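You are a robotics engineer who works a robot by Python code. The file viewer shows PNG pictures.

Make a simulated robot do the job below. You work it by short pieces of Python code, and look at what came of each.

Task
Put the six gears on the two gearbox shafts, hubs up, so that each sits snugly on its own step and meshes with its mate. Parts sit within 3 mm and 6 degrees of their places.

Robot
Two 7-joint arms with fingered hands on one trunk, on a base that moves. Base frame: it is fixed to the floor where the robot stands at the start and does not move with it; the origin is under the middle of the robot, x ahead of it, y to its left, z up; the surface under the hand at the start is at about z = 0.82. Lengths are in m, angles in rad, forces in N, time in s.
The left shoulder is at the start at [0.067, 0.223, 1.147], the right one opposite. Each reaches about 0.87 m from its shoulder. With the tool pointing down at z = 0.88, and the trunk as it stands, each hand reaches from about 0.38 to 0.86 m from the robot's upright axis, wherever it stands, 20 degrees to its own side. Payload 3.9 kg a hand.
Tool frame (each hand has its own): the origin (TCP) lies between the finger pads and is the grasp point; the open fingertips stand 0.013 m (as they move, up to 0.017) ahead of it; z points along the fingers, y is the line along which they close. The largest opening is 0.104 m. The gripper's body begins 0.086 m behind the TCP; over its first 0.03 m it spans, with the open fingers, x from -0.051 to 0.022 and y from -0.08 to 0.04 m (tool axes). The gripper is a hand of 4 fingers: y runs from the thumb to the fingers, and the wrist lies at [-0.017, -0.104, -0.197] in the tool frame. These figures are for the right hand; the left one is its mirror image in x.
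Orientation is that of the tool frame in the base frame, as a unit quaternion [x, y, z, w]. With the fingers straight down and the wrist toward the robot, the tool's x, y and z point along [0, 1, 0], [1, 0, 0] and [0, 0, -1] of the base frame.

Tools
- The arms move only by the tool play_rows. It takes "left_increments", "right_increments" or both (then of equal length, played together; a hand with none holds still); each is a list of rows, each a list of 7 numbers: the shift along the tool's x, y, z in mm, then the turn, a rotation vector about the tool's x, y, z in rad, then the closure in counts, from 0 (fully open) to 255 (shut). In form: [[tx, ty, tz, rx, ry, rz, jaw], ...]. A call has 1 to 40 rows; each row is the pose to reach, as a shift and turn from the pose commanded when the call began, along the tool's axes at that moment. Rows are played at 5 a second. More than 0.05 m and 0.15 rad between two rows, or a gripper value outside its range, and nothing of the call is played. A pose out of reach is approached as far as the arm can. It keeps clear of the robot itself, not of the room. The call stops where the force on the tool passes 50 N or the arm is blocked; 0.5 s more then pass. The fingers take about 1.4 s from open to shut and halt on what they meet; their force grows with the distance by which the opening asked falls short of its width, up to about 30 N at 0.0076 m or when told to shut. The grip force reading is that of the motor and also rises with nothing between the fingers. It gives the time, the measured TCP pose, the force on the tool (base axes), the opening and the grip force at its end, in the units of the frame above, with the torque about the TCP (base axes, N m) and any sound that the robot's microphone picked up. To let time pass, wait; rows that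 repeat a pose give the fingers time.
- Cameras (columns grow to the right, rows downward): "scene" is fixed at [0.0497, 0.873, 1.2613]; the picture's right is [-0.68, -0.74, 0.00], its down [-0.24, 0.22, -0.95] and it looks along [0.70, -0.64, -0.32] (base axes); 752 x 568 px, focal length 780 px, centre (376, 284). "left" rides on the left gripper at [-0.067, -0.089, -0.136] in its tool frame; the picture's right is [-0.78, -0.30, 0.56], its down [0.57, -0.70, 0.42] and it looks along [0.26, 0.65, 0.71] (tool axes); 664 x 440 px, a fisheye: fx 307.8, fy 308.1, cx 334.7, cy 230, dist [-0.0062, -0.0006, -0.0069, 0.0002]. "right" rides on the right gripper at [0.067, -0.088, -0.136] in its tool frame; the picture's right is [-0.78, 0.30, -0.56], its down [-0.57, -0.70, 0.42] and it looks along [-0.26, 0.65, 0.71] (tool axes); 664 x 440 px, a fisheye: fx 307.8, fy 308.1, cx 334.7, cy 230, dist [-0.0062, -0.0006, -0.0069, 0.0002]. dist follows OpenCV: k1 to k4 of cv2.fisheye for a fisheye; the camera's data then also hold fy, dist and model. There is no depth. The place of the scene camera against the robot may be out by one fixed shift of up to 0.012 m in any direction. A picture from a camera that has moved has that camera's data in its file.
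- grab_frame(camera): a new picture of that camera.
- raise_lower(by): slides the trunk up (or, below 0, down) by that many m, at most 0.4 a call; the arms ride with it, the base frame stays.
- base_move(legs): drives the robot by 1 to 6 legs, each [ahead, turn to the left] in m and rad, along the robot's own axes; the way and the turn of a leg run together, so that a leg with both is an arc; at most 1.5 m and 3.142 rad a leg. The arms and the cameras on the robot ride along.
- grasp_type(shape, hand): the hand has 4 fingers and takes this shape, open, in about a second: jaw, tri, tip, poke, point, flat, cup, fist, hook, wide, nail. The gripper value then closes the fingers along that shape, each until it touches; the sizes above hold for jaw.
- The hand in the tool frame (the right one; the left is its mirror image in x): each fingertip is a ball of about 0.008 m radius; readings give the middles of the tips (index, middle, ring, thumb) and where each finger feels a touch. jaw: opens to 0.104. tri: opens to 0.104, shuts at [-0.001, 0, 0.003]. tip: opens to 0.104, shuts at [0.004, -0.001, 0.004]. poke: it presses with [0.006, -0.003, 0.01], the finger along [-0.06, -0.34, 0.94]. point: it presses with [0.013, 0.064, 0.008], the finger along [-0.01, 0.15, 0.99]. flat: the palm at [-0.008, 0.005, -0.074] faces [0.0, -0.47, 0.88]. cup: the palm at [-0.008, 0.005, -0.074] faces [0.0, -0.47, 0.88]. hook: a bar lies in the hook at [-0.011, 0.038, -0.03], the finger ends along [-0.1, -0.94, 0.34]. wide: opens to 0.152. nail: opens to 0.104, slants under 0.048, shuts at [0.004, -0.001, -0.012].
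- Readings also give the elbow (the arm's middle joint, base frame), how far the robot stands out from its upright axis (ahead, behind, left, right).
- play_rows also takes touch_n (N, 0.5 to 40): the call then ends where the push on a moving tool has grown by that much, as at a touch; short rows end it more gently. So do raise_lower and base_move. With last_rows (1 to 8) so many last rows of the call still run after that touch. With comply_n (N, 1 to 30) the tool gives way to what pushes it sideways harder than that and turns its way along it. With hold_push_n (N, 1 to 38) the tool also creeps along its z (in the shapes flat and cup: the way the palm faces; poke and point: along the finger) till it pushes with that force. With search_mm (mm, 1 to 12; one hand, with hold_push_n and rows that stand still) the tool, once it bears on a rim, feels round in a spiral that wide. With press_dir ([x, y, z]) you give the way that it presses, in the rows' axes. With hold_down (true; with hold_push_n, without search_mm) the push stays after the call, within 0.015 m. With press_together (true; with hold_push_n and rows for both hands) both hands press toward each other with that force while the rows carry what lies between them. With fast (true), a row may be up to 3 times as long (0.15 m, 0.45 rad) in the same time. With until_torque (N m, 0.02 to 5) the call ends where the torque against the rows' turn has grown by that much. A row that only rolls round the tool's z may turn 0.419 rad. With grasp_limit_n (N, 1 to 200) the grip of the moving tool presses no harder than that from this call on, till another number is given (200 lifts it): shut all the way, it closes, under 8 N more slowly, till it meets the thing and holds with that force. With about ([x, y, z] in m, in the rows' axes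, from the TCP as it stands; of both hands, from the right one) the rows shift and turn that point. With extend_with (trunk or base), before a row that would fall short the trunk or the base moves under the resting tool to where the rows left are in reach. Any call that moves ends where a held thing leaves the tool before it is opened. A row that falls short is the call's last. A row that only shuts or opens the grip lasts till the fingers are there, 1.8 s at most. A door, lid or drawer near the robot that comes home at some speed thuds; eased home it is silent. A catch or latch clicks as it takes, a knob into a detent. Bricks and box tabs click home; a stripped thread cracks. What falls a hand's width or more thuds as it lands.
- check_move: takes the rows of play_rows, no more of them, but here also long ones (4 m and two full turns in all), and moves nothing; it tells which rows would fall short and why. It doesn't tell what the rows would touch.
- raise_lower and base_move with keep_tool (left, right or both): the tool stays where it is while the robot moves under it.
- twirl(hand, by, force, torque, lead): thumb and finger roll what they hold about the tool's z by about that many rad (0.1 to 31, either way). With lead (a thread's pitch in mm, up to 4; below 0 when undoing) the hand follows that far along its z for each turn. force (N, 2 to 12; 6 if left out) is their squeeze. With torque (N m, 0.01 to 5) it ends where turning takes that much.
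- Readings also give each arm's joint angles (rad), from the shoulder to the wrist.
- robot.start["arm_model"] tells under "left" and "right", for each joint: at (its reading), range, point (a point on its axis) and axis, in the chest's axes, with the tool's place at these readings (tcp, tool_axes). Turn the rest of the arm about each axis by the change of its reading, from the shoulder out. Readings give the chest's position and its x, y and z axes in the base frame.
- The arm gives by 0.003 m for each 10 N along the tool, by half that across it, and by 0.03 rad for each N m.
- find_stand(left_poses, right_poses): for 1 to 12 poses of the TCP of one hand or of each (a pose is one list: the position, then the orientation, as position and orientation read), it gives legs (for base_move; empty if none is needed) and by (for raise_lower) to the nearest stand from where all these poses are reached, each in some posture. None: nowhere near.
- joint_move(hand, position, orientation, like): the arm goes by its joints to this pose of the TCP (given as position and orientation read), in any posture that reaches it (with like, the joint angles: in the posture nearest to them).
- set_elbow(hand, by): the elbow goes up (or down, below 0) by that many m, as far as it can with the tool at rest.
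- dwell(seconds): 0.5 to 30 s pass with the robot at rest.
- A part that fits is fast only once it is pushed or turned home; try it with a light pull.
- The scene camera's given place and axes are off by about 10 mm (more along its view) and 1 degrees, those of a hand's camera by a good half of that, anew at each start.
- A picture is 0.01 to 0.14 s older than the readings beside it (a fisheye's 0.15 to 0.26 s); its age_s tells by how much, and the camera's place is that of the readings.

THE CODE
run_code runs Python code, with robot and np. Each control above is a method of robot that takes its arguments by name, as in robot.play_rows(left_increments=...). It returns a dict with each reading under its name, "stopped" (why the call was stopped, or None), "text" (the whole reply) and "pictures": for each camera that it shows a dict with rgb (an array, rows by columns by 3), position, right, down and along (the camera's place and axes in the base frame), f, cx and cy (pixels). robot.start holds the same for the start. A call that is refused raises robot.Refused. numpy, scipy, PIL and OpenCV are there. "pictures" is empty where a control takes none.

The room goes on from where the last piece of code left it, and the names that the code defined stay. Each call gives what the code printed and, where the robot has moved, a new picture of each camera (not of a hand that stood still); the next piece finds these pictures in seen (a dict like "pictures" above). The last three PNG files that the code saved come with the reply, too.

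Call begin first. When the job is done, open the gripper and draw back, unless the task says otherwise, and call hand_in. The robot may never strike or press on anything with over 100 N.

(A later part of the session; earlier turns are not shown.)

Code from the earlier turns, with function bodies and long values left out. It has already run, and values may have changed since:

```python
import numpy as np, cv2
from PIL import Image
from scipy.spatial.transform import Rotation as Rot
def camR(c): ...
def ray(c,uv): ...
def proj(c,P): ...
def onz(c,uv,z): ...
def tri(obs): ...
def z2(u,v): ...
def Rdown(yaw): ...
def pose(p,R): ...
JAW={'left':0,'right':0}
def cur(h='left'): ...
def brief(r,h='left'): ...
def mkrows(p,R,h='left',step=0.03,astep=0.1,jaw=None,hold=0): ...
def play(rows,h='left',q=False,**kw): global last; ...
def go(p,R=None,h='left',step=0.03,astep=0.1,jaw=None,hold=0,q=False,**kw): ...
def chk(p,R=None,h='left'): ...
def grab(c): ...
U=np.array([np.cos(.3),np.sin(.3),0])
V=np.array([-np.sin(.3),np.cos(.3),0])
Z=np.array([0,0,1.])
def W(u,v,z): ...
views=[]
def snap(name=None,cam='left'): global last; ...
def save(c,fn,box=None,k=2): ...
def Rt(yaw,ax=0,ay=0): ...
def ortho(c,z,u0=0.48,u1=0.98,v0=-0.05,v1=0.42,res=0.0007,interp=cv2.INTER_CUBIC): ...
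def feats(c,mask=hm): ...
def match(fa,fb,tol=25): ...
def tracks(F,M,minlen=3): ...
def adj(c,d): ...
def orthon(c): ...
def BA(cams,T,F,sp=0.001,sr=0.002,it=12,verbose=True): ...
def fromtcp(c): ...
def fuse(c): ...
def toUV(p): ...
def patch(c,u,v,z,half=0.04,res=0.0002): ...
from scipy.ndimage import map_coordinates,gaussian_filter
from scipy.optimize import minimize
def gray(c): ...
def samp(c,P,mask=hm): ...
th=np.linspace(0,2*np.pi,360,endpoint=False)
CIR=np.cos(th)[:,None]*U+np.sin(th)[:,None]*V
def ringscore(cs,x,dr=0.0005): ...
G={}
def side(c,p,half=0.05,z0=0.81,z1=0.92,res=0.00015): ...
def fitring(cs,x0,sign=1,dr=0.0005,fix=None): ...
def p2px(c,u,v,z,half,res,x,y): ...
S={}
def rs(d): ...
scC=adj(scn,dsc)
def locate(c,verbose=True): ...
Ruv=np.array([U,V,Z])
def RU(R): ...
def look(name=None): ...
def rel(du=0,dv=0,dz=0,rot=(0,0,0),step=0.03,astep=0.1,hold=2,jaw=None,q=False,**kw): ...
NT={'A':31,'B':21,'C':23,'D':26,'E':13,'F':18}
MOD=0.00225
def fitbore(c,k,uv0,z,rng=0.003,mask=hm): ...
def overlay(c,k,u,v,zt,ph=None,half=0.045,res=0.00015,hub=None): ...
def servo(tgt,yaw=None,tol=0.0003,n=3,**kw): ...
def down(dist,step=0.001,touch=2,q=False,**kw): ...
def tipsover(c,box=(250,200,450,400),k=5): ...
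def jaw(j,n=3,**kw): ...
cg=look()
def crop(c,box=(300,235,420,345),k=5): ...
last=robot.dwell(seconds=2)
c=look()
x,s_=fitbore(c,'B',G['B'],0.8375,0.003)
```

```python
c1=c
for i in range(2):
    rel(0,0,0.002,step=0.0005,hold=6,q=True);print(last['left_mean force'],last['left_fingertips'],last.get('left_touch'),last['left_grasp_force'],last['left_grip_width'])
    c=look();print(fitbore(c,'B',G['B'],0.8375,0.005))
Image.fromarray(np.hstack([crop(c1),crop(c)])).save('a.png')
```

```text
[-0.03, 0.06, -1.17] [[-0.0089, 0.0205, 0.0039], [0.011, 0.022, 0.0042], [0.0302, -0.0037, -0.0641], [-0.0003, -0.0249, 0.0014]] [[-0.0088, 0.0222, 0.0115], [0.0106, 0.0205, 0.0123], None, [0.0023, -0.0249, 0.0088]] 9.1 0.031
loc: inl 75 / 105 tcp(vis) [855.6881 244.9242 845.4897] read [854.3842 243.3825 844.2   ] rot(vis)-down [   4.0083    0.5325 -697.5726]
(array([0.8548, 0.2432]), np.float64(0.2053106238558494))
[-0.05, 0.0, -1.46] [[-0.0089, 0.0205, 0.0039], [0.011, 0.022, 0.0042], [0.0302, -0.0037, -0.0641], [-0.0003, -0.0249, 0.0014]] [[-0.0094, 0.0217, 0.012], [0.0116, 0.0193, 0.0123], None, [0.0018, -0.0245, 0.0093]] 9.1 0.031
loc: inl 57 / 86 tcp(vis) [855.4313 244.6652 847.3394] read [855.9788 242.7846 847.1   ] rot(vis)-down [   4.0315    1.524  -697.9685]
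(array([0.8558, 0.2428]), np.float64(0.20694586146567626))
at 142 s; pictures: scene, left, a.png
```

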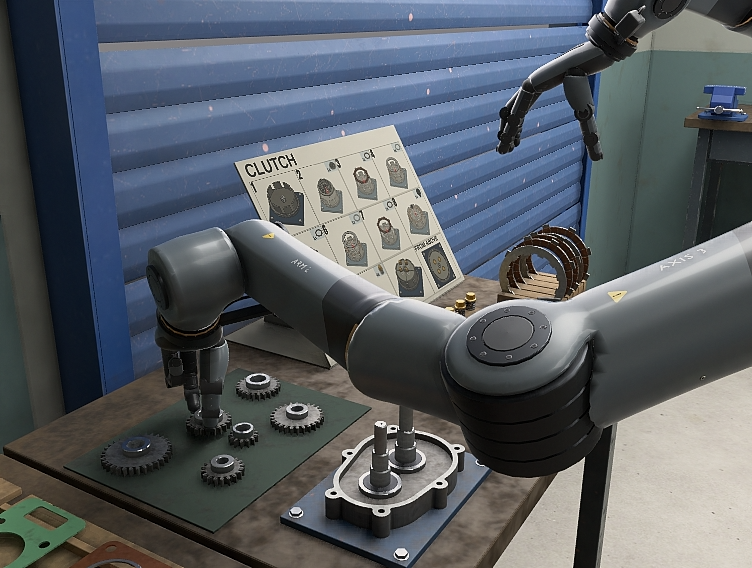

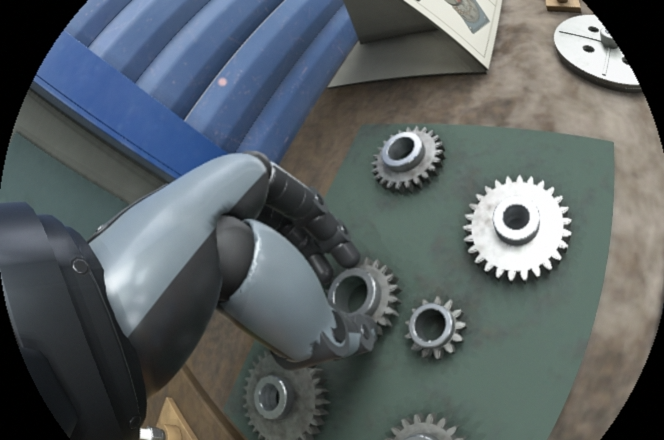

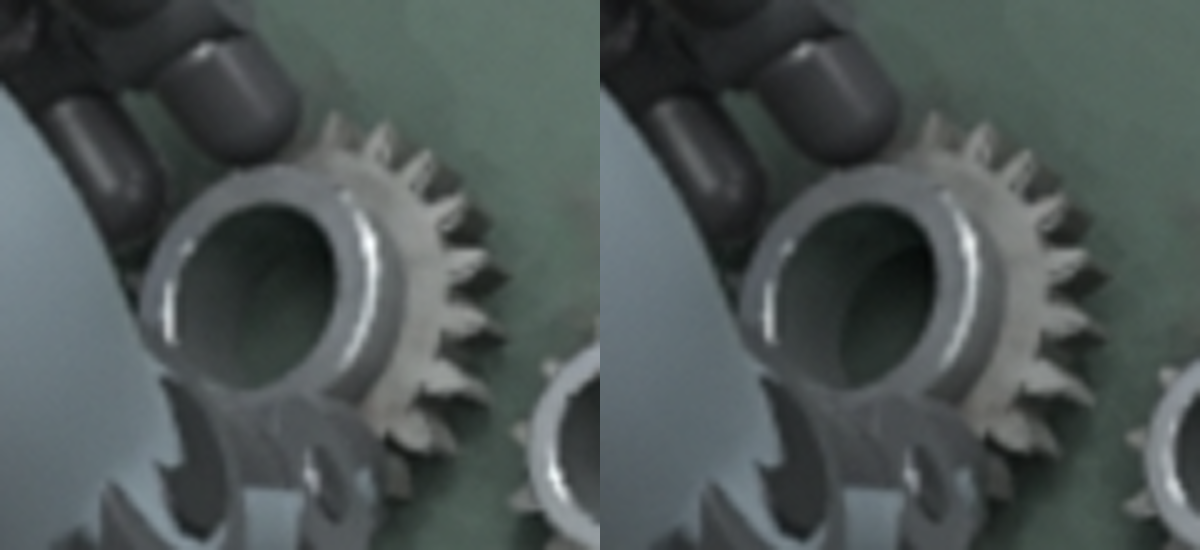

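```python
c1=c
j=255
play([[0,0,-4,0,0,0,j],[0,0,0,0,0,0,j],[0,0,-6,0,0,0,j],[0,0,0,0,0,0,j],[0,4,-3,0,0,0,j],[0,0,0,0,0,0,j]]+[[0,0,0,0,0,0,j]]*5)
print(last['left_mean force'],last['left_fingertips']);c2=look()
for i in range(6):
    rel(0,0,-0.001,step=0.0005,hold=6,q=True);print(last['left_mean force'],end=' ');c=look();print('     ',fitbore(c,'B',G['B'],0.8375,0.004))
    if last['left_mean force'][2]>0.8:break
Image.fromarray(np.hstack([crop(c1),crop(c2),crop(c)])).save('a.png')
```

```text
t 143.9 stop: None | p [0.7436, 0.4864, 0.8485] F [0.0, -0.6, -0.6] T [0.01, 0.03, -0.01] w 0.031 gf 8.7
[0.14, 0.04, -1.37] [[-0.0089, 0.0205, 0.0039], [0.011, 0.022, 0.0042], [0.0302, -0.0037, -0.0641], [-0.0003, -0.0249, 0.0014]]
loc: inl 71 / 95 tcp(vis) [855.4236 245.7039 847.858 ] read [854.1292 244.9268 848.5   ] rot(vis)-down [   3.1454    2.0505 -697.804 ]
[0.0, -0.04, -1.16] loc: inl 76 / 104 tcp(vis) [855.1257 244.8843 846.4685] read [853.7107 245.2657 846.7   ] rot(vis)-down [   3.4053    1.3192 -698.108 ]
      (array([0.8549, 0.2431]), np.float64(0.21053331532226677))
[0.04, -0.19, -1.26] loc: inl 68 / 96 tcp(vis) [855.3896 244.9183 845.9164] read [854.8413 244.1832 845.7   ] rot(vis)-down [   4.589     1.1879 -698.0075]
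      (array([0.8547, 0.2432]), np.float64(0.20756942670419695))
[-0.14, 0.13, -1.14] loc: inl 83 / 110 tcp(vis) [855.5557 245.0779 845.1538] read [854.1815 245.4341 845.9   ] rot(vis)-down [   3.8829    0.8979 -697.8107]
      (array([0.8543, 0.2435]), np.float64(0.20631359086594353))
[0.09, 0.14, -1.03] loc: inl 71 / 95 tcp(vis) [855.1225 244.8549 844.1172] read [855.8282 245.3434 844.2   ] rot(vis)-down [   3.9146    0.9057 -697.9354]
      (array([0.8532, 0.2434]), np.float64(0.20762139433955445))
[-0.26, -0.09, 0.37] loc: inl 78 / 103 tcp(vis) [855.1741 244.3706 843.2875] read [854.6117 243.1028 843.1   ] rot(vis)-down [   4.1767   -0.2545 -698.1017]
      (array([0.8526, 0.2431]), np.float64(0.20687083393740166))
[-0.34, 0.35, 2.28] loc: inl 74 / 106 tcp(vis) [855.1381 244.2523 843.2231] read [854.6777 242.9777 842.9   ] rot(vis)-down [   4.9607   -2.7199 -697.6567]
      (array([0.8525, 0.243 ]), np.float64(0.20632597914330156))
at 155 s; pictures: scene, left, a.png
```

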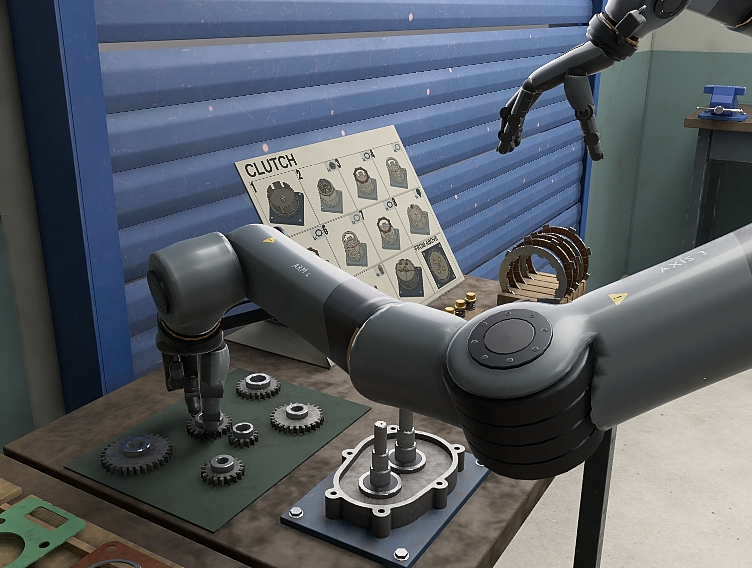

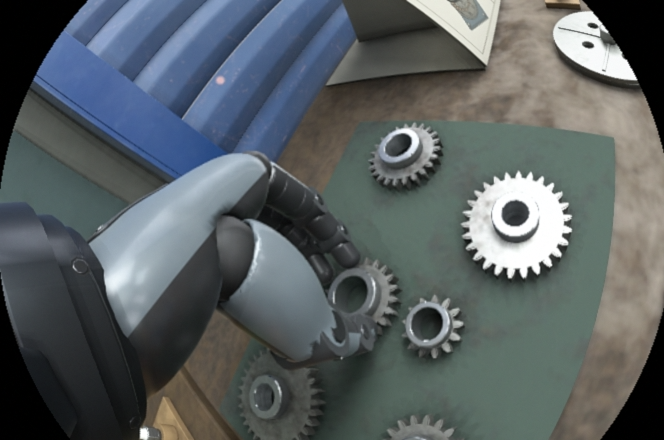

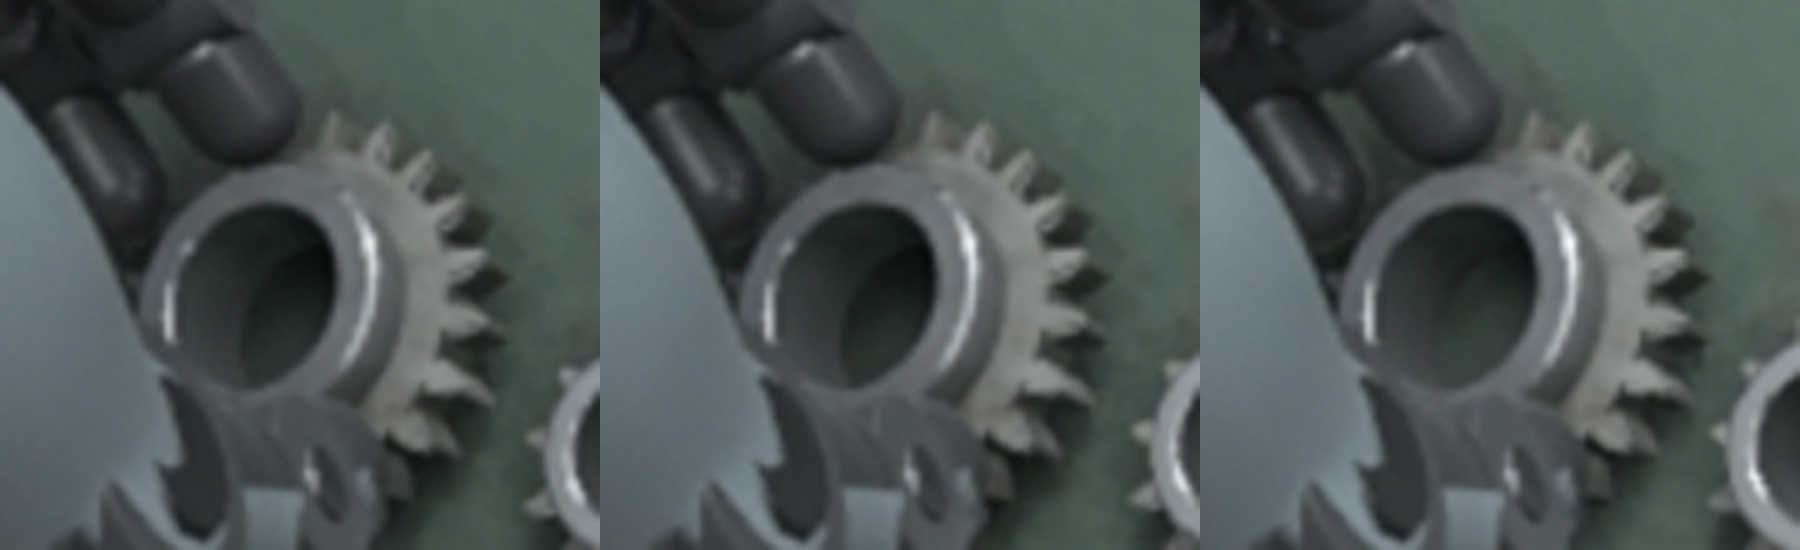

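```python
H={}
def sethold(c,k,x,z=0.8375):
    H['k']=k;H['p']=c['vR'].T@(W(x[0],x[1],z)-c['vp']);H['a']=c['vR'].T@Z;H['ref']=c
    print('in hand',H['p']*1000,H['a']*1000)
def held(c):
    top=c['vp']+c['vR']@H['p'];a=c['vR']@H['a'];bot=top-0.018*a
    return toUV(top)[0],toUV(bot)[0],Ruv@a
def shift(c0,c1,poly=None):
    # image motion of the held gear between two pictures (px)
    m=np.zeros((440,664),np.uint8);ctr=proj(c0,c0['vp']+c0['vR']@H['p'])[0]
    cv2.circle(m,tuple(map(int,ctr)),int(308*(G[H['k']][3]+0.005)/0.19),255,-1)
    a=gaussian_filter(gray(c0),0.7)-gaussian_filter(gray(c0),3);b=gaussian_filter(gray(c1),0.7)-gaussian_filter(gray(c1),3)
    yy,xx=np.nonzero(m)
    def f(d):
        v=map_coordinates(b,[yy+d[1],xx+d[0]],order=1);w=a[yy,xx]
        return -np.corrcoef(np.tanh(v/8),np.tanh(w/8))[0,1]
    o=minimize(f,[0,0],method='Nelder-Mead',options=dict(initial_simplex=[[0,0],[1,0],[0,1]]));return o.x.round(2),round(-o.fun,2)
rel(0,0,0.001,hold=4,q=True);c=look();x,_=fitbore(c,'B',G['B'],0.8375,0.004);print(last['left_mean force'],x)
sethold(c,'B',x)
rel(0,0,0.02,step=0.005,hold=0,q=True)
go(W(0.855,0.245,0.95),None,step=0.015)
go(W(0.70,0.228,0.955),Rt(0.1),step=0.015,astep=0.06)
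go(W(0.613,0.225,0.95),Rt(0.1),step=0.015,hold=4)
c=look();print(held(c),shift(H['ref'],c),last['left_mean force'],last['left_joint angles'],last['left_elbow'])
def shaftover(c,box=(290,220,520,440),k=4):
    x0,y0,x1,y1=box;im=cv2.resize(c['rgb'][y0:y1,x0:x1],None,fx=k,fy=k,interpolation=cv2.INTER_CUBIC)
    def dots(P,col):
        for p in proj(c,P): cv2.circle(im,tuple(map(int,((p-(x0,y0))*k+k/2-0.5).round())),1,col,-1)
    for s_,rs_ in (('S1',(0.0058,0.0077,0.0097)),('S2',(0.0069,0.0088,0.0107))):
        for z,r_ in zip((0.9095,0.882,0.864,0.8465),rs_+(0.0205,)): dots(W(S[s_][0],S[s_][1],z)+CIR[::12]*r_,(255,0,0))
    if H.get('k') and 'vp' in c:
        t,b,a=held(c)
        dots(W(*t)+CIR[::12]*G[H['k']][3],(0,255,0));dots(W(*b)+CIR[::12]*G[H['k']][3],(255,255,0))
    return im
Image.fromarray(shaftover(c)).save('a.png')
```

```text
loc: inl 83 / 104 tcp(vis) [855.2314 244.3807 843.2116] read [854.7073 243.0732 843.    ] rot(vis)-down [   4.2688   -0.168  -697.7698]
[0.21, 0.23, 0.89] [0.8526 0.2431]
in hand [-2.705  -1.1669  5.7024] [   3.987    -1.2752 -999.9912]
t 159.3 stop: None | p [0.7458, 0.4855, 0.9524] F [-0.3, 0.4, -1.6] T [0.02, 0.0, 0.01] w 0.0307 gf 8.9
t 162.0 stop: None | p [0.6004, 0.4255, 0.9527] F [0.2, 0.5, -0.7] T [0.0, -0.03, 0.02] w 0.0307 gf 9.1
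t 164.1 stop: stopped in row 7 (left hand): the held thing left the tool; the commanded pose is now the measured one | p [0.5246, 0.3947, 0.9545] F [0.6, 0.3, 0.5] T [0.01, -0.04, 0.0] w 0.0153 gf 0.0
loc: inl 184 / 219 tcp(vis) [618.3579 222.491  955.4514] read [617.8113 222.0414 954.5   ] rot(vis)-down [   2.7202   -9.6922 -211.5361]
Traceback (most recent call last):
  File "code28", line 25, in <module>
    c=look();print(held(c),shift(H['ref'],c),last['left_mean force'],last['left_joint angles'],last['left_elbow'])
                                             ~~~~^^^^^^^^^^^^^^^^^^^
KeyError: 'left_mean force'
at 164 s; pictures: scene, left
```

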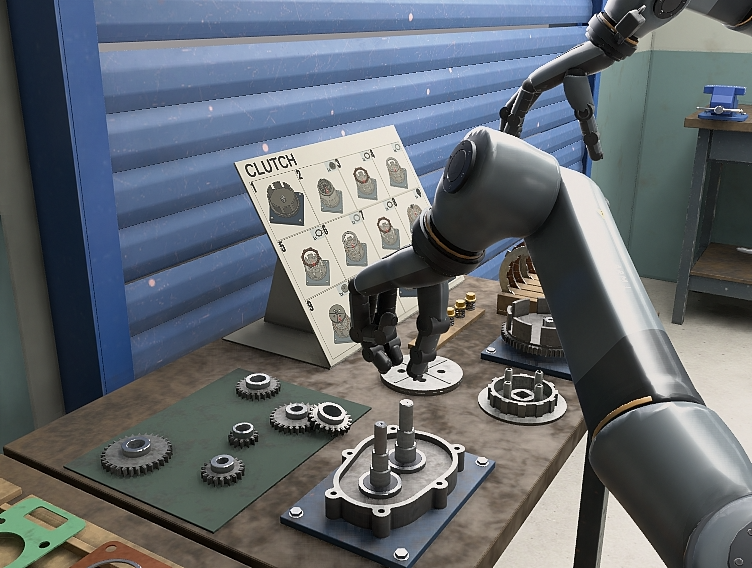

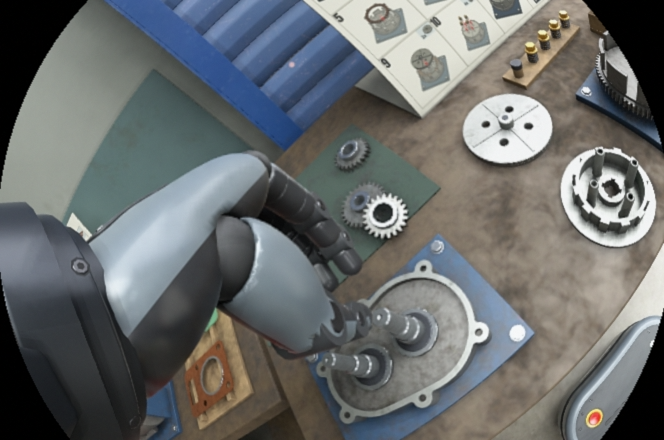

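```python
print(last['text'])
H.clear()
jaw(100,n=2)
go(W(0.76,0.25,0.93),Rt(0.3),hold=3);c=look()
print({k:((fitbore(c,k,G[k],0.8375,0.004)[0]-G[k][:2])*1000).round(2) for k in 'CDE'})
Image.fromarray(patch(c,0.765,0.17,0.835,0.07,0.00015)).save('a.png')
save(grab('scene'),'b.png',(220,360,480,560),5)
```

```text
clock: 164.1
left_position: [0.5246, 0.3947, 0.9545]
left_orientation: [0.675, 0.738, 0.003, 0.002]
left_wrist_force: [0.6, 0.3, 0.5]
left_ft_torque: [0.01, -0.04, 0.0]
left_grip_width: 0.0153
left_grasp_force: 0.0
left_shape: tri
left_fingertips: [[-0.0086, 0.0149, 0.0042], [0.0115, 0.014, 0.0044], [0.0304, -0.0075, -0.0539], [-0.0005, -0.017, 0.0039]]
left_joint angles: [0.119, 1.03, -0.162, 2.506, 0.775, -1.482, 0.689]
left_elbow: [0.128, 0.5257, 1.0029]
right_position: [0.6193, 0.0335, 1.1085]
right_orientation: [0.594, 0.804, 0.0, 0.001]
right_wrist_force: [-0.8, 0.7, 0.9]
right_ft_torque: [-0.02, -0.02, 0.0]
right_grip_width: 0.1037
right_grasp_force: 0.0
right_shape: jaw
right_fingertips: [[0.0122, 0.0594, 0.0035], [-0.011, 0.0597, 0.004], [-0.0353, 0.0603, -0.0002], [0.0004, -0.0599, 0.0006]]
right_joint angles: [1.499, 1.569, -0.955, 2.187, -1.634, 1.429, -2.119]
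right_elbow: [0.4714, -0.3478, 1.2552]
left joints allow a turn about the tool's z of: [4.014, -0.698]
trunk travel left (down, up): [-0.602, 0.338]
robot x, y, heading: [0.1362, 0.0422, 0.305]
stands out: [0.531, 0.239, 0.546, 0.54]
chest position: [0.1404, 0.0442, 1.1496]
chest axes: [[0.9556, 0.2945, 0.0], [-0.2945, 0.9556, -0.0007], [-0.0002, 0.0007, 1.0]]
stopped in row 7 (left hand): the held thing left the tool; the commanded pose is now the measured one
t 165.8 stop: None | p [0.525, 0.3946, 0.9541] F [0.3, -0.9, 0.5] T [0.0, 0.01, 0.02] w 0.0639 gf 0.1
  tips [[-0.0098, 0.0392, 0.0038], [0.0104, 0.0389, 0.0038], [0.0304, -0.0075, -0.0539], [-0.0002, -0.0405, 0.0035]] touch None mF [-0.05, 0.12, 0.22]
t 167.7 stop: None | p [0.6526, 0.463, 0.93] F [0.1, 0.5, -0.1] T [0.0, -0.03, 0.01] w 0.0639 gf 0.1
loc: inl 119 / 150 tcp(vis) [759.6268 249.1237 930.7212] read [760.2784 249.4643 930.    ] rot(vis)-down [-3.9328  1.8037  0.5593]
{'C': array([ 0.19, -0.15]), 'D': array([ 0.78, -0.07]), 'E': array([ 0.26, -0.05])}
at 168 s; pictures: scene, left, a.png, b.png
```

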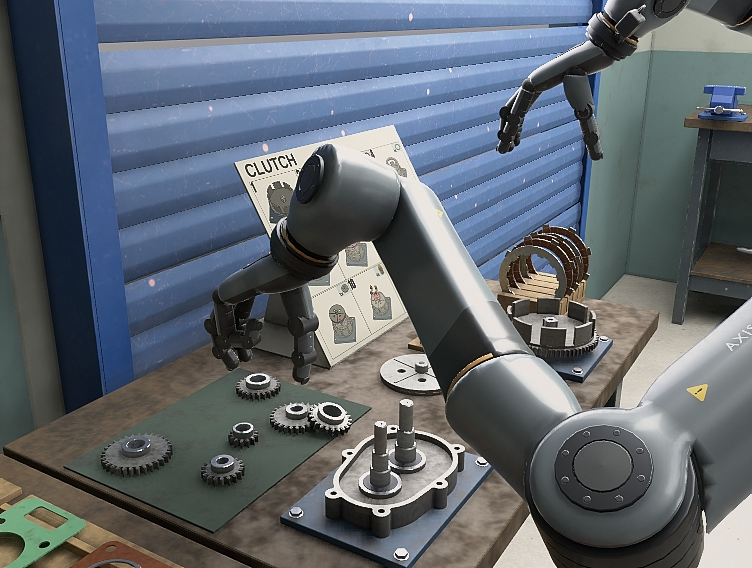

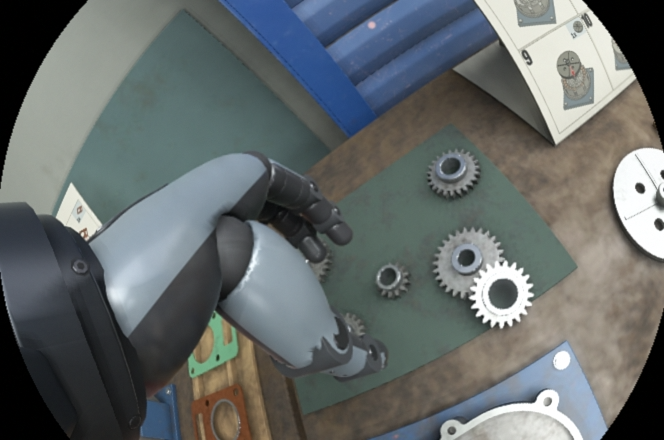

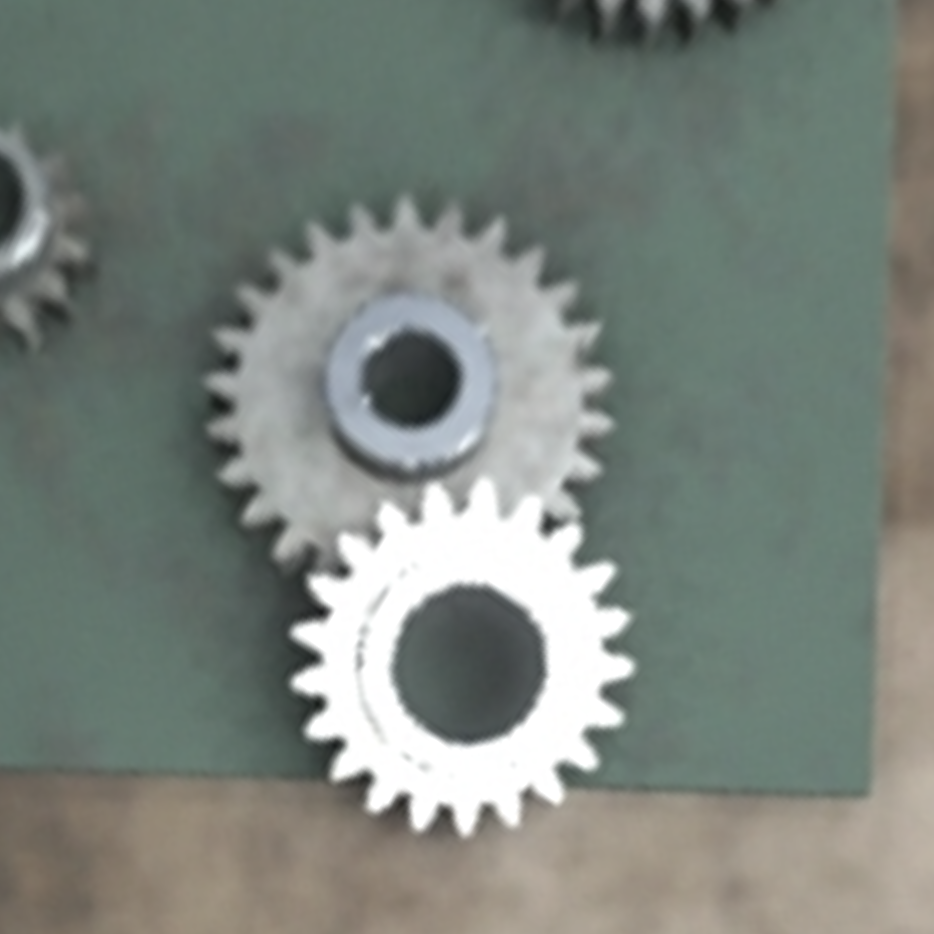

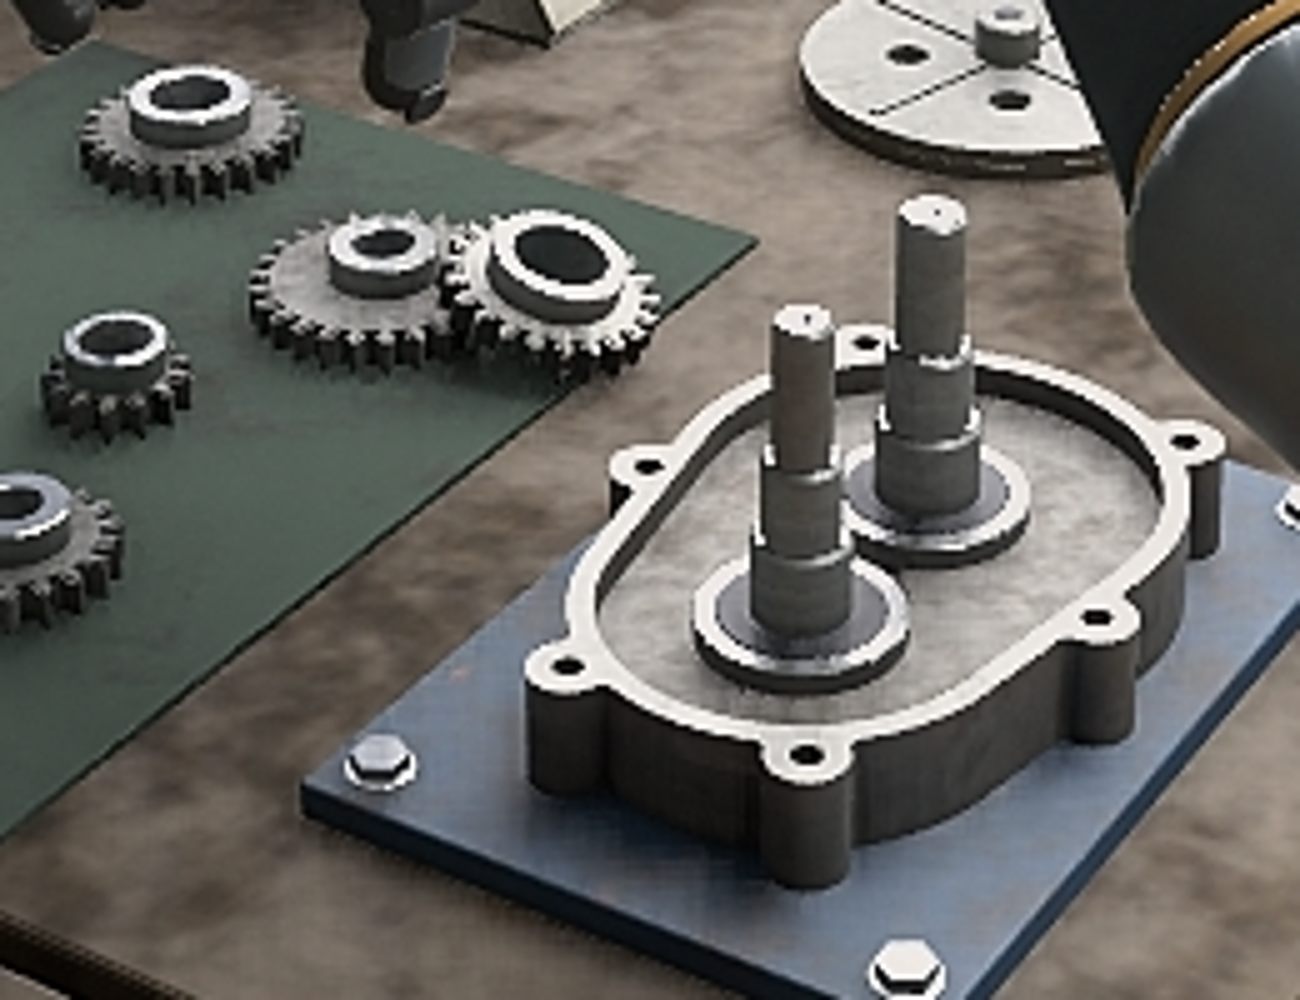

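```python
rel(0,0,0.12,hold=0)
last=robot.base_move(legs=[[-0.07,0]]);brief(last)
c=look()
tgt=np.array([0.33,0.62,1.12])
chk(tgt,Rt(0.6))
go(tgt,Rt(0.6),hold=2)
def tipcrop(k=5,w=95,h=65):
    c=grab('scene');p0,R0=cur();x,y=proj(scC,p0+np.array([0,0,0.012]))[0].astype(int)
    return cv2.resize(c['rgb'][y-h:y+h,x-w:x+w],None,fx=k,fy=k,interpolation=cv2.INTER_CUBIC)
ims=[]
for shp,js in (('tri',(125,)),('nail',(60,90,125,170))):
    last=robot.grasp_type(shape=shp,hand='left');JAW['left']=0
    for j in js:
        jaw(j,n=5,grasp_limit_n=200);ims.append(tipcrop(4))
ims.append(ims[0]*0)
Image.fromarray((255*(np.vstack([np.hstack(ims[i:i+2]) for i in (0,2,4)])/255.)**0.6).astype(np.uint8)).save('a.png')
```

```text
t 169.0 stop: None | p [0.653, 0.4639, 1.0507] F [0.1, 0.5, 0.3] T [0.0, -0.01, -0.05] w 0.0639 gf 0.0
t 170.6 stop: None | p [0.5871, 0.4428, 1.0503] F [0.4, 0.0, -0.3] T [0.0, 0.06, 0.01] w 0.0639 gf 0.0
loc: inl 278 / 307 tcp(vis) [ 686.7935  249.6412 1052.2758] read [ 691.7344  249.5231 1050.3   ] rot(vis)-down [-4.3201 -1.7736  1.2673]
every row is in reach
left fingertips at the last pose, as now bent (base frame): [[0.366, 0.633, 1.116], [0.354, 0.651, 1.116], [0.305, 0.64, 1.174], [0.295, 0.597, 1.117]]
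t 173.3 stop: None | p [0.3284, 0.6213, 1.1203] F [-0.2, 0.8, 0.0] T [0.0, -0.01, 0.0] w 0.0639 gf 0.1
t 176.6 stop: None | p [0.3282, 0.6212, 1.1202] F [-0.5, -0.5, 1.0] T [-0.03, -0.03, 0.0] w 0.0531 gf 0.1
  tips [[-0.01, 0.0348, 0.0045], [0.0111, 0.0334, 0.0039], [0.0304, -0.0075, -0.0539], [0.0003, -0.0351, 0.0031]] touch None mF [0.08, -0.15, 0.01]
t 179.3 stop: None | p [0.3281, 0.6212, 1.1202] F [-0.1, 0.1, -0.5] T [-0.01, 0.02, 0.01] w 0.0791 gf 0.1
  tips [[-0.0114, 0.046, 0.004], [0.0105, -0.0038, -0.0467], [0.0304, -0.0075, -0.0539], [-0.0003, -0.049, 0.003]] touch None mF [-0.23, 0.22, -0.09]
t 180.7 stop: None | p [0.3281, 0.6212, 1.1202] F [0.4, 0.2, 0.5] T [0.0, 0.04, -0.06] w 0.0671 gf 0.0
  tips [[-0.0104, 0.0396, 0.0008], [0.0108, -0.0027, -0.0459], [0.0304, -0.0075, -0.0539], [0.0001, -0.0416, -0.0001]] touch None mF [-0.05, -0.08, -0.13]
t 182.3 stop: None | p [0.3281, 0.6212, 1.1202] F [0.1, -0.9, 0.4] T [0.02, 0.0, 0.0] w 0.0526 gf 0.0
  tips [[-0.0098, 0.0333, -0.0095], [0.0108, -0.0027, -0.0459], [0.0304, -0.0075, -0.0539], [-0.0006, -0.035, -0.0101]] touch None mF [0.22, 0.01, 0.01]
t 184.3 stop: None | p [0.3281, 0.6212, 1.1202] F [0.5, -0.6, -0.1] T [0.01, 0.03, -0.03] w 0.0345 gf 0.1
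  tips [[-0.0095, 0.0241, -0.0121], [0.0108, -0.0027, -0.0459], [0.0304, -0.0075, -0.0539], [-0.0009, -0.026, -0.0131]] touch None mF [0.22, 0.15, -0.14]
at 184 s; pictures: scene, right, left, a.png
```

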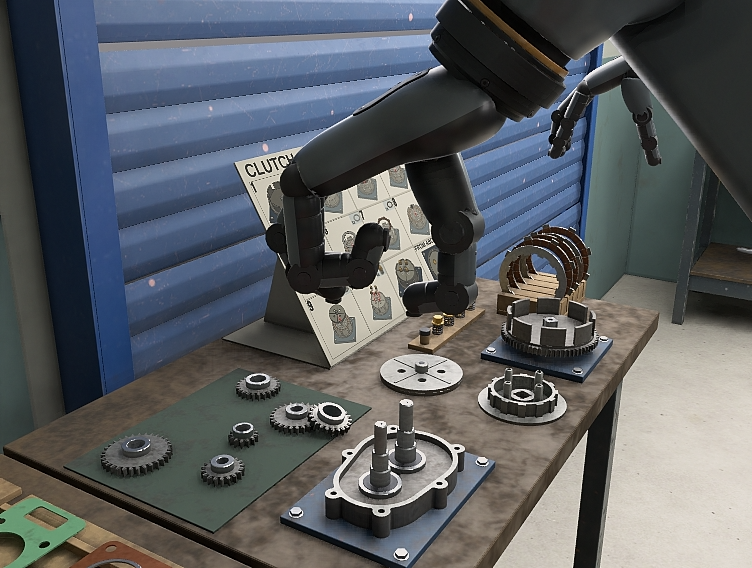

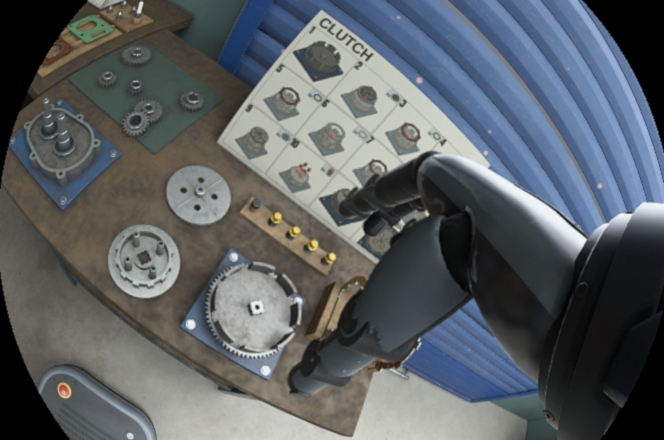

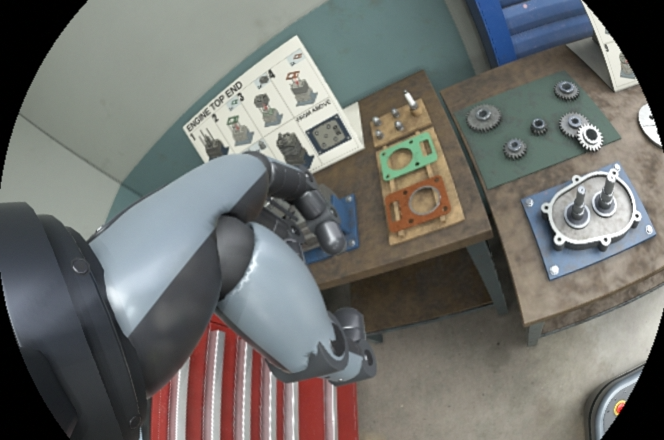

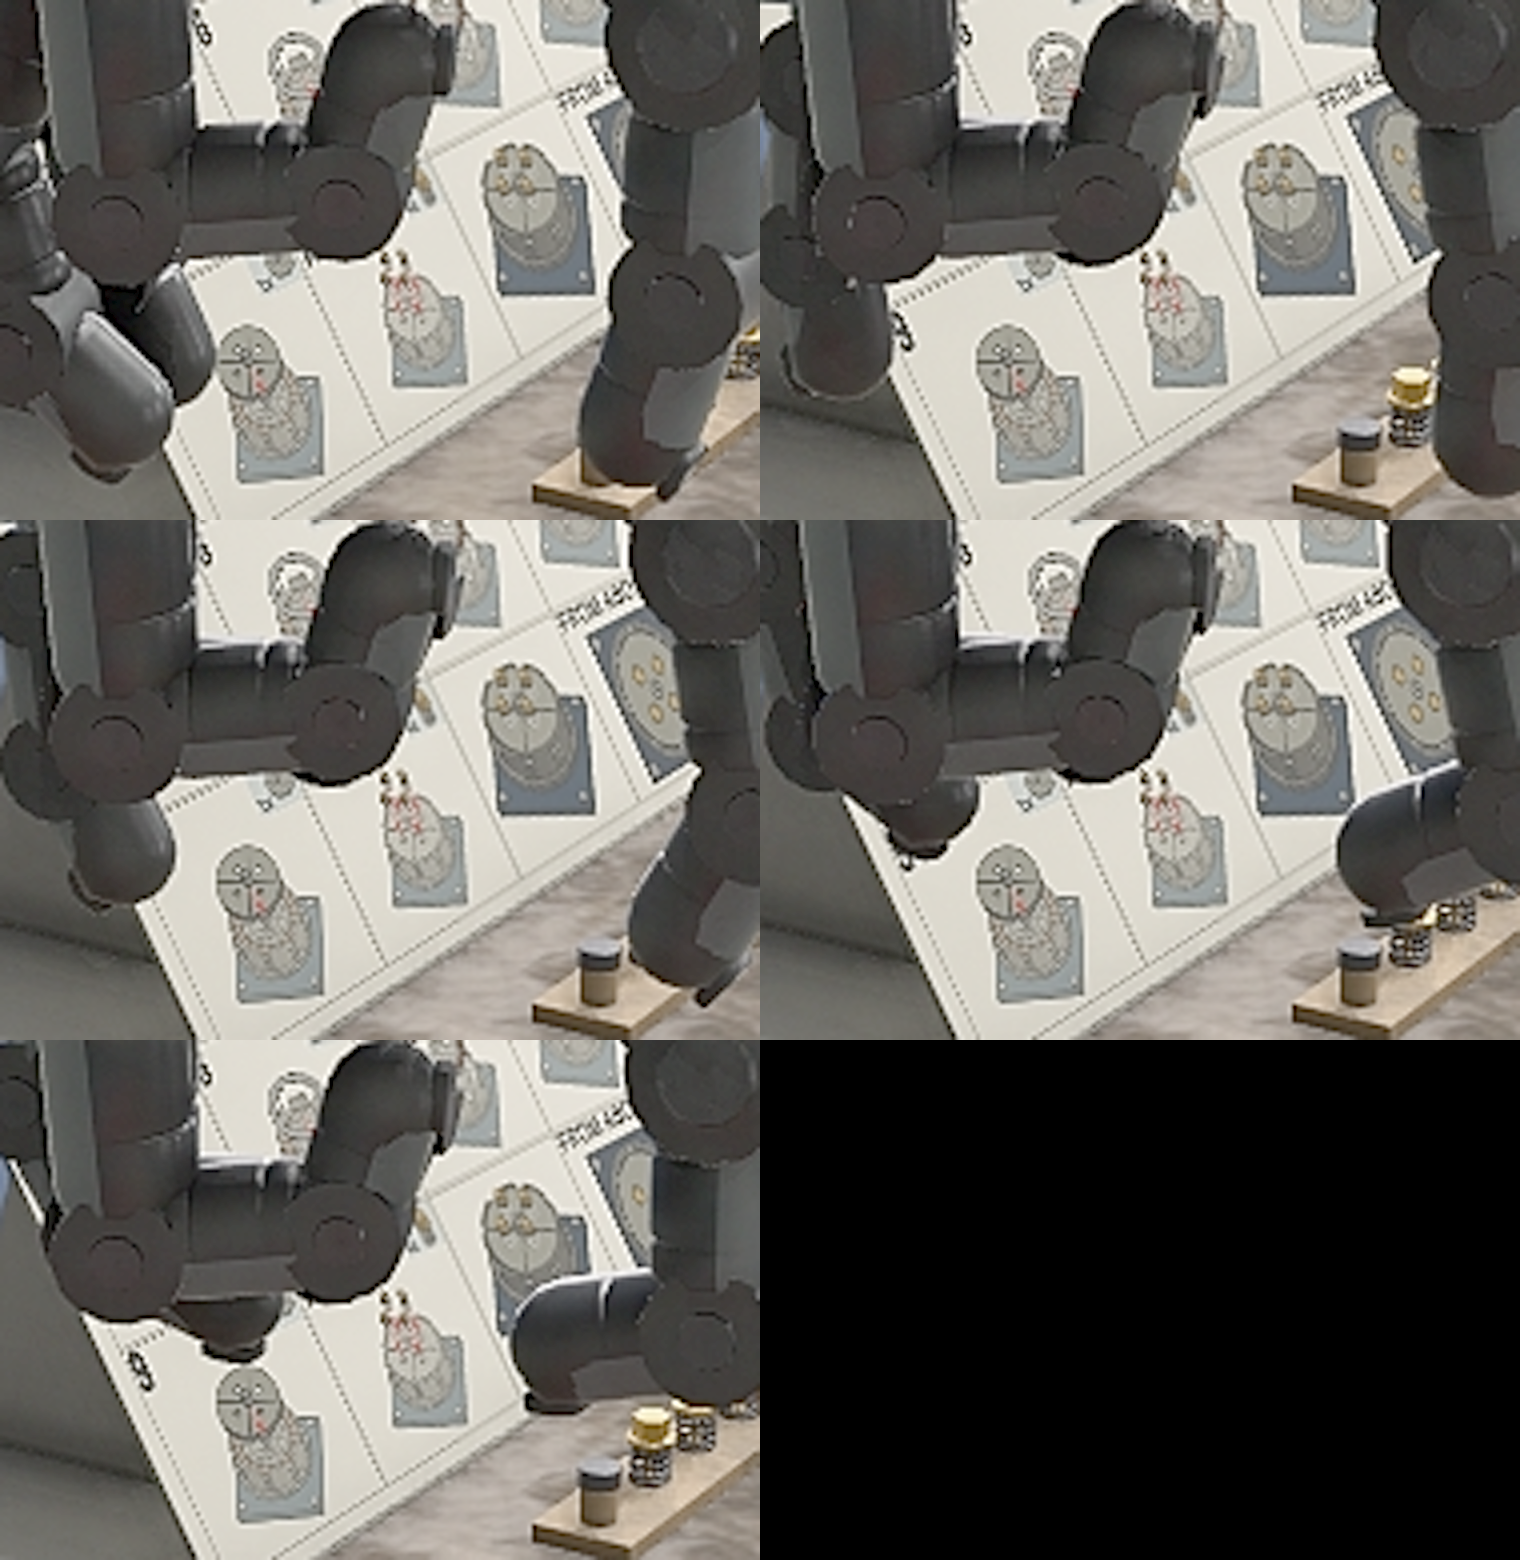

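```python
last=robot.grasp_type(shape='tri',hand='left');JAW['left']=0
OFF=W(-0.005,0,0.0)
_fuse=fuse
def fuse(c):
    o=_fuse(c);o['position']=o['position']+OFF;return o
def gov(uvz,R=None,**kw): return go(W(*uvz)-OFF,R,**kw)
gov((0.70,0.28,1.02),Rt(0.3),jaw=100)
vs=[]
for p,R in (((0.76,0.24,0.91),Rt(0.3)),((0.80,0.20,0.92),Rt(0.3)),((0.76,0.18,0.92),Rt(-0.4)),((0.745,0.17,0.92),Rt(-1.07))):
    t=robot.check_move(left_increments=mkrows(W(*p)-OFF,R))['text']
    if 'every row is in reach' not in t: print(t);continue
    gov(p,R,hold=3);vs.append(look());print(last['left_joint angles'],last['left_elbow'])
print(np.array([toUV(v['vp']-v['tp'])[0] for v in vs])*1000)
def axes(ax,ay):
    R=Rot.from_rotvec(ax*U+ay*V).as_matrix();return R
def gscore(cs,k,x,detail=False):
    R=axes(x[3],x[4]);C=W(*x[:3]);cir=CIR@R.T;a=R@Z;t=0;sp=0;N=NT[k];rp=MOD*N/2
    for c in cs:
        A_=samp(c,C+cir[::3]*(G[k][3]+0.0005));B_=samp(c,C+cir[::3]*(G[k][3]-0.0005));t+=np.nansum((A_-B_)/(A_+B_+20))/120
        g=np.mean([samp(c,C-0.008*a+cir*(rp+d)) for d in (-0.0006,0,0.0006)],0)
        if np.isnan(g).all():continue
        g=np.nan_to_num(g/np.nanmean(g)-1);sp=sp+np.mean(g*np.exp(-1j*N*th))
    if detail:return t,abs(sp),-np.angle(sp)/N
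    return t+2*abs(sp)
def fitgear(cs,k,x0):
    sc_=np.array([1000,1000,1000,40,40]);x0=np.array(x0)*sc_
    for rep in range(2):
        o=minimize(lambda x:-gscore(cs,k,x/sc_),x0,method='Nelder-Mead',options=dict(initial_simplex=np.vstack([x0,x0+np.eye(5)*0.8]),xatol=0.01,fatol=1e-5));x0=o.x
    return o.x/sc_,gscore(cs,k,o.x/sc_,True)
scn_now=dict(scC);scn_now['rgb']=grab('scene')['rgb'];scn_now.pop('g',None)
p,e=tri([(c,proj(c,W(0.765+0.07-663*0.00015,0.17+0.07-470*0.00015,0.835))[0]) for c in [locate(views[-6],False)]]+[(scC,(220+563/5-0.4,360+253/5-0.4))]) if False else (None,None)
x0=[0.736,0.170,0.843,0.06,-0.3]
xb,dt=fitgear(vs,'B',x0);print(xb,dt,np.degrees(np.hypot(*xb[3:])))
def gover(c,k,x,ph=None,kk=5,hw=60):
    R=axes(x[3],x[4]);C=W(*x[:3]);cir=CIR@R.T;a=R@Z
    cx,cy=proj(c,C-0.008*a)[0].astype(int);x0,y0=cx-hw,cy-hw
    im=cv2.warpAffine(c['rgb'],np.array([[kk,0,-x0*kk],[0,kk,-y0*kk]],float),(2*hw*kk,2*hw*kk),flags=cv2.INTER_CUBIC)
    def dots(P,col):
        for p in proj(c,P): cv2.circle(im,tuple(map(int,((p-(x0,y0))*kk).round())),1,col,-1)
    dots(C+cir[::10]*G[k][3],(255,0,0))
    if ph is not None:
        t=ph+2*np.pi*np.arange(NT[k])/NT[k];d=(np.cos(t)[:,None]*U+np.sin(t)[:,None]*V)@R.T
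        dots(C-0.008*a+d*MOD*(NT[k]/2+0.5),(255,0,0));dots(C-0.018*a+d*MOD*(NT[k]/2+1),(0,255,255))
    return im
Image.fromarray(np.hstack([gover(c,'B',xb,dt[2],4,50) for c in vs+[scn_now]])).save('a.png')
```

```text
t 188.1 stop: None | p [0.5905, 0.4765, 1.0196] F [-0.6, 0.9, 0.4] T [0.0, -0.01, -0.03] w 0.0636 gf 0.1
t 189.9 stop: None | p [0.661, 0.4528, 0.9091] F [-0.6, -0.6, -0.1] T [0.02, -0.01, 0.03] w 0.0636 gf 0.0
loc: inl 92 / 120 tcp(vis) [763.3025 237.3474 908.8666] read [765.289  237.2375 909.1   ] rot(vis)-down [ 0.3808  1.4925 -4.2244]
[0.782, 0.916, -0.714, 1.663, 0.756, -1.218, 0.764] [0.213, 0.5002, 1.0462]
t 191.2 stop: None | p [0.7099, 0.4277, 0.9198] F [0.1, -0.9, 0.3] T [0.01, -0.03, -0.01] w 0.0636 gf 0.0
loc: inl 84 / 98 tcp(vis) [803.0172 200.3752 920.1909] read [804.5874 198.8076 919.8   ] rot(vis)-down [ 1.3513  1.6534 -3.6027]
[0.929, 0.775, -0.77, 1.47, 0.742, -1.229, 0.744] [0.2649, 0.4693, 1.054]
t 193.3 stop: None | p [0.6763, 0.4004, 0.9206] F [0.2, -0.7, 0.0] T [0.0, -0.02, -0.01] w 0.0636 gf 0.1
loc: inl 132 / 166 tcp(vis) [764.9347 182.0499 920.5109] read [764.4204 182.6564 920.6   ] rot(vis)-down [  -2.0093   -8.3194 -696.6494]
[0.892, 0.885, -0.7, 1.545, 1.237, -1.107, -0.037] [0.237, 0.4926, 1.0678]
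t 195.4 stop: None | p [0.6655, 0.3845, 0.9197] F [0.1, 0.6, 0.3] T [0.0, 0.05, -0.02] w 0.0636 gf 0.0
loc: inl 115 / 149 tcp(vis) [750.4516 169.9866 920.0275] read [749.404  170.6582 919.7   ] rot(vis)-down [   -2.7095    -5.152  -1373.48  ]
[1.025, 0.761, -0.648, 1.229, 1.63, -1.388, -0.88] [0.2814, 0.4678, 1.0798]
[[-1.9865  0.1099 -0.2334]
 [-1.5702  1.5675  0.3909]
 [ 0.5143 -0.6065 -0.0891]
 [ 1.0477 -0.6716  0.3275]]
[ 0.7339  0.1705  0.8431  0.1542 -0.5413] (np.float64(0.723550690605458), np.float64(0.3361159720031913), np.float64(0.053017810401275164)) 32.25026458921849
at 195 s; pictures: scene, left, a.png
```

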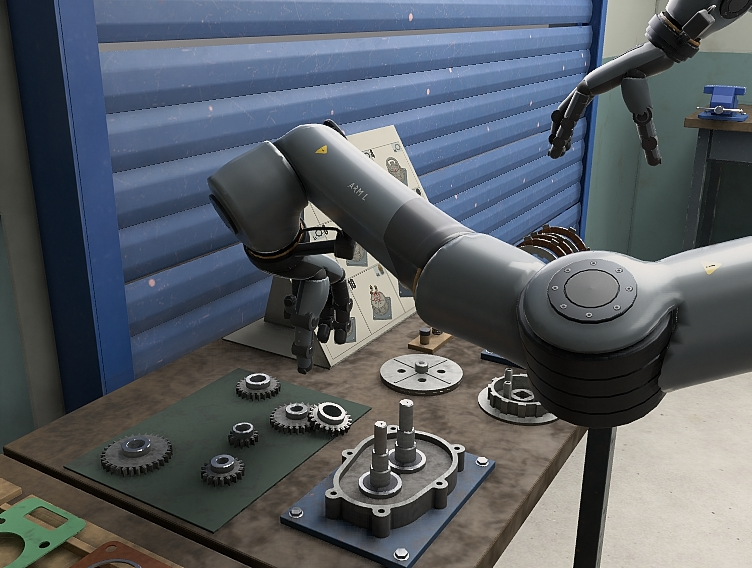

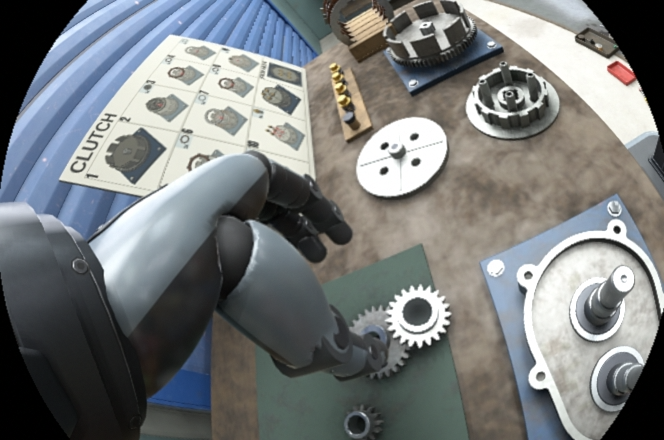

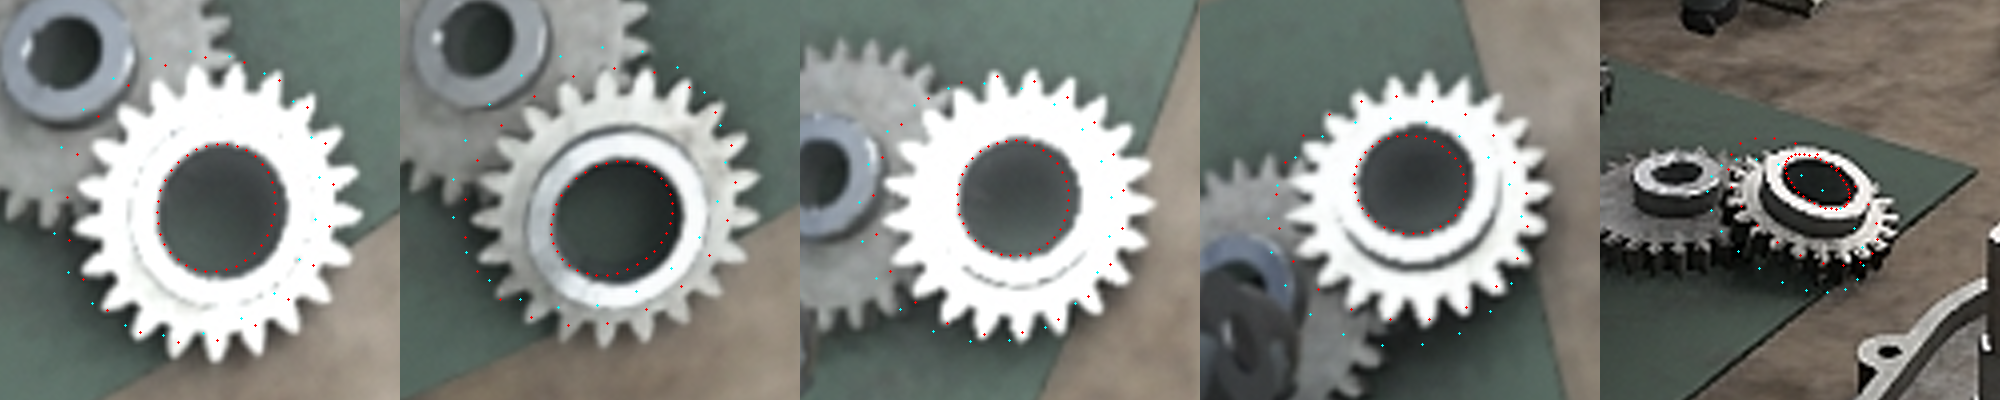

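```python
def gscore(cs,k,x,detail=False):
    R=axes(x[3],x[4]);C=W(*x[:3]);cir=CIR@R.T;a=R@Z;t=0;sp=0;N=NT[k];rp=MOD*N/2;rb=G[k][3]+0.0004
    for c in cs:
        A_=samp(c,C+cir[::3]*(rb+0.0005));B_=samp(c,C+cir[::3]*(rb-0.0005));t+=np.nansum((A_-B_)/(A_+B_+20))/120
        g=np.mean([samp(c,C-0.008*a+cir*(rp+d)) for d in (-0.0006,0,0.0006)],0)
        if np.isnan(g).all():continue
        g=np.nan_to_num(g/np.nanmean(g)-1);sp=sp+np.mean(g*np.exp(-1j*N*th))
    if detail:return t,abs(sp),-np.angle(sp)/N
    return t+2*abs(sp)
res=[]
for ax in (0.0,0.1):
    for ay in (-0.2,-0.3,-0.38):
        xb,dt=fitgear(vs+[scn_now],'B',[0.7335,0.1705,0.843,ax,ay]);res.append((dt[0]+2*dt[1],xb,dt));print(xb,np.array(dt))
_,xb,dt=max(res,key=lambda r:r[0])
Image.fromarray(np.hstack([gover(c,'B',xb,dt[2],4,50) for c in vs+[scn_now]])).save('a.png')
```

```text
[ 0.7331  0.1702  0.8425  0.0414 -0.2895] [ 1.7616  1.1934 -0.1025]
[ 0.7331  0.1702  0.8426  0.0413 -0.2894] [ 1.7616  1.1934 -0.1025]
[ 0.7331  0.1702  0.8426  0.0413 -0.2895] [ 1.7618  1.1933 -0.1025]
[ 0.7331  0.1702  0.8426  0.0413 -0.2894] [ 1.7617  1.1933 -0.1025]
[ 0.7331  0.1702  0.8426  0.0413 -0.2894] [ 1.7617  1.1933 -0.1025]
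[ 0.7331  0.1702  0.8426  0.0414 -0.2894] [ 1.7619  1.1932 -0.1025]
at 195 s; pictures: a.png
```

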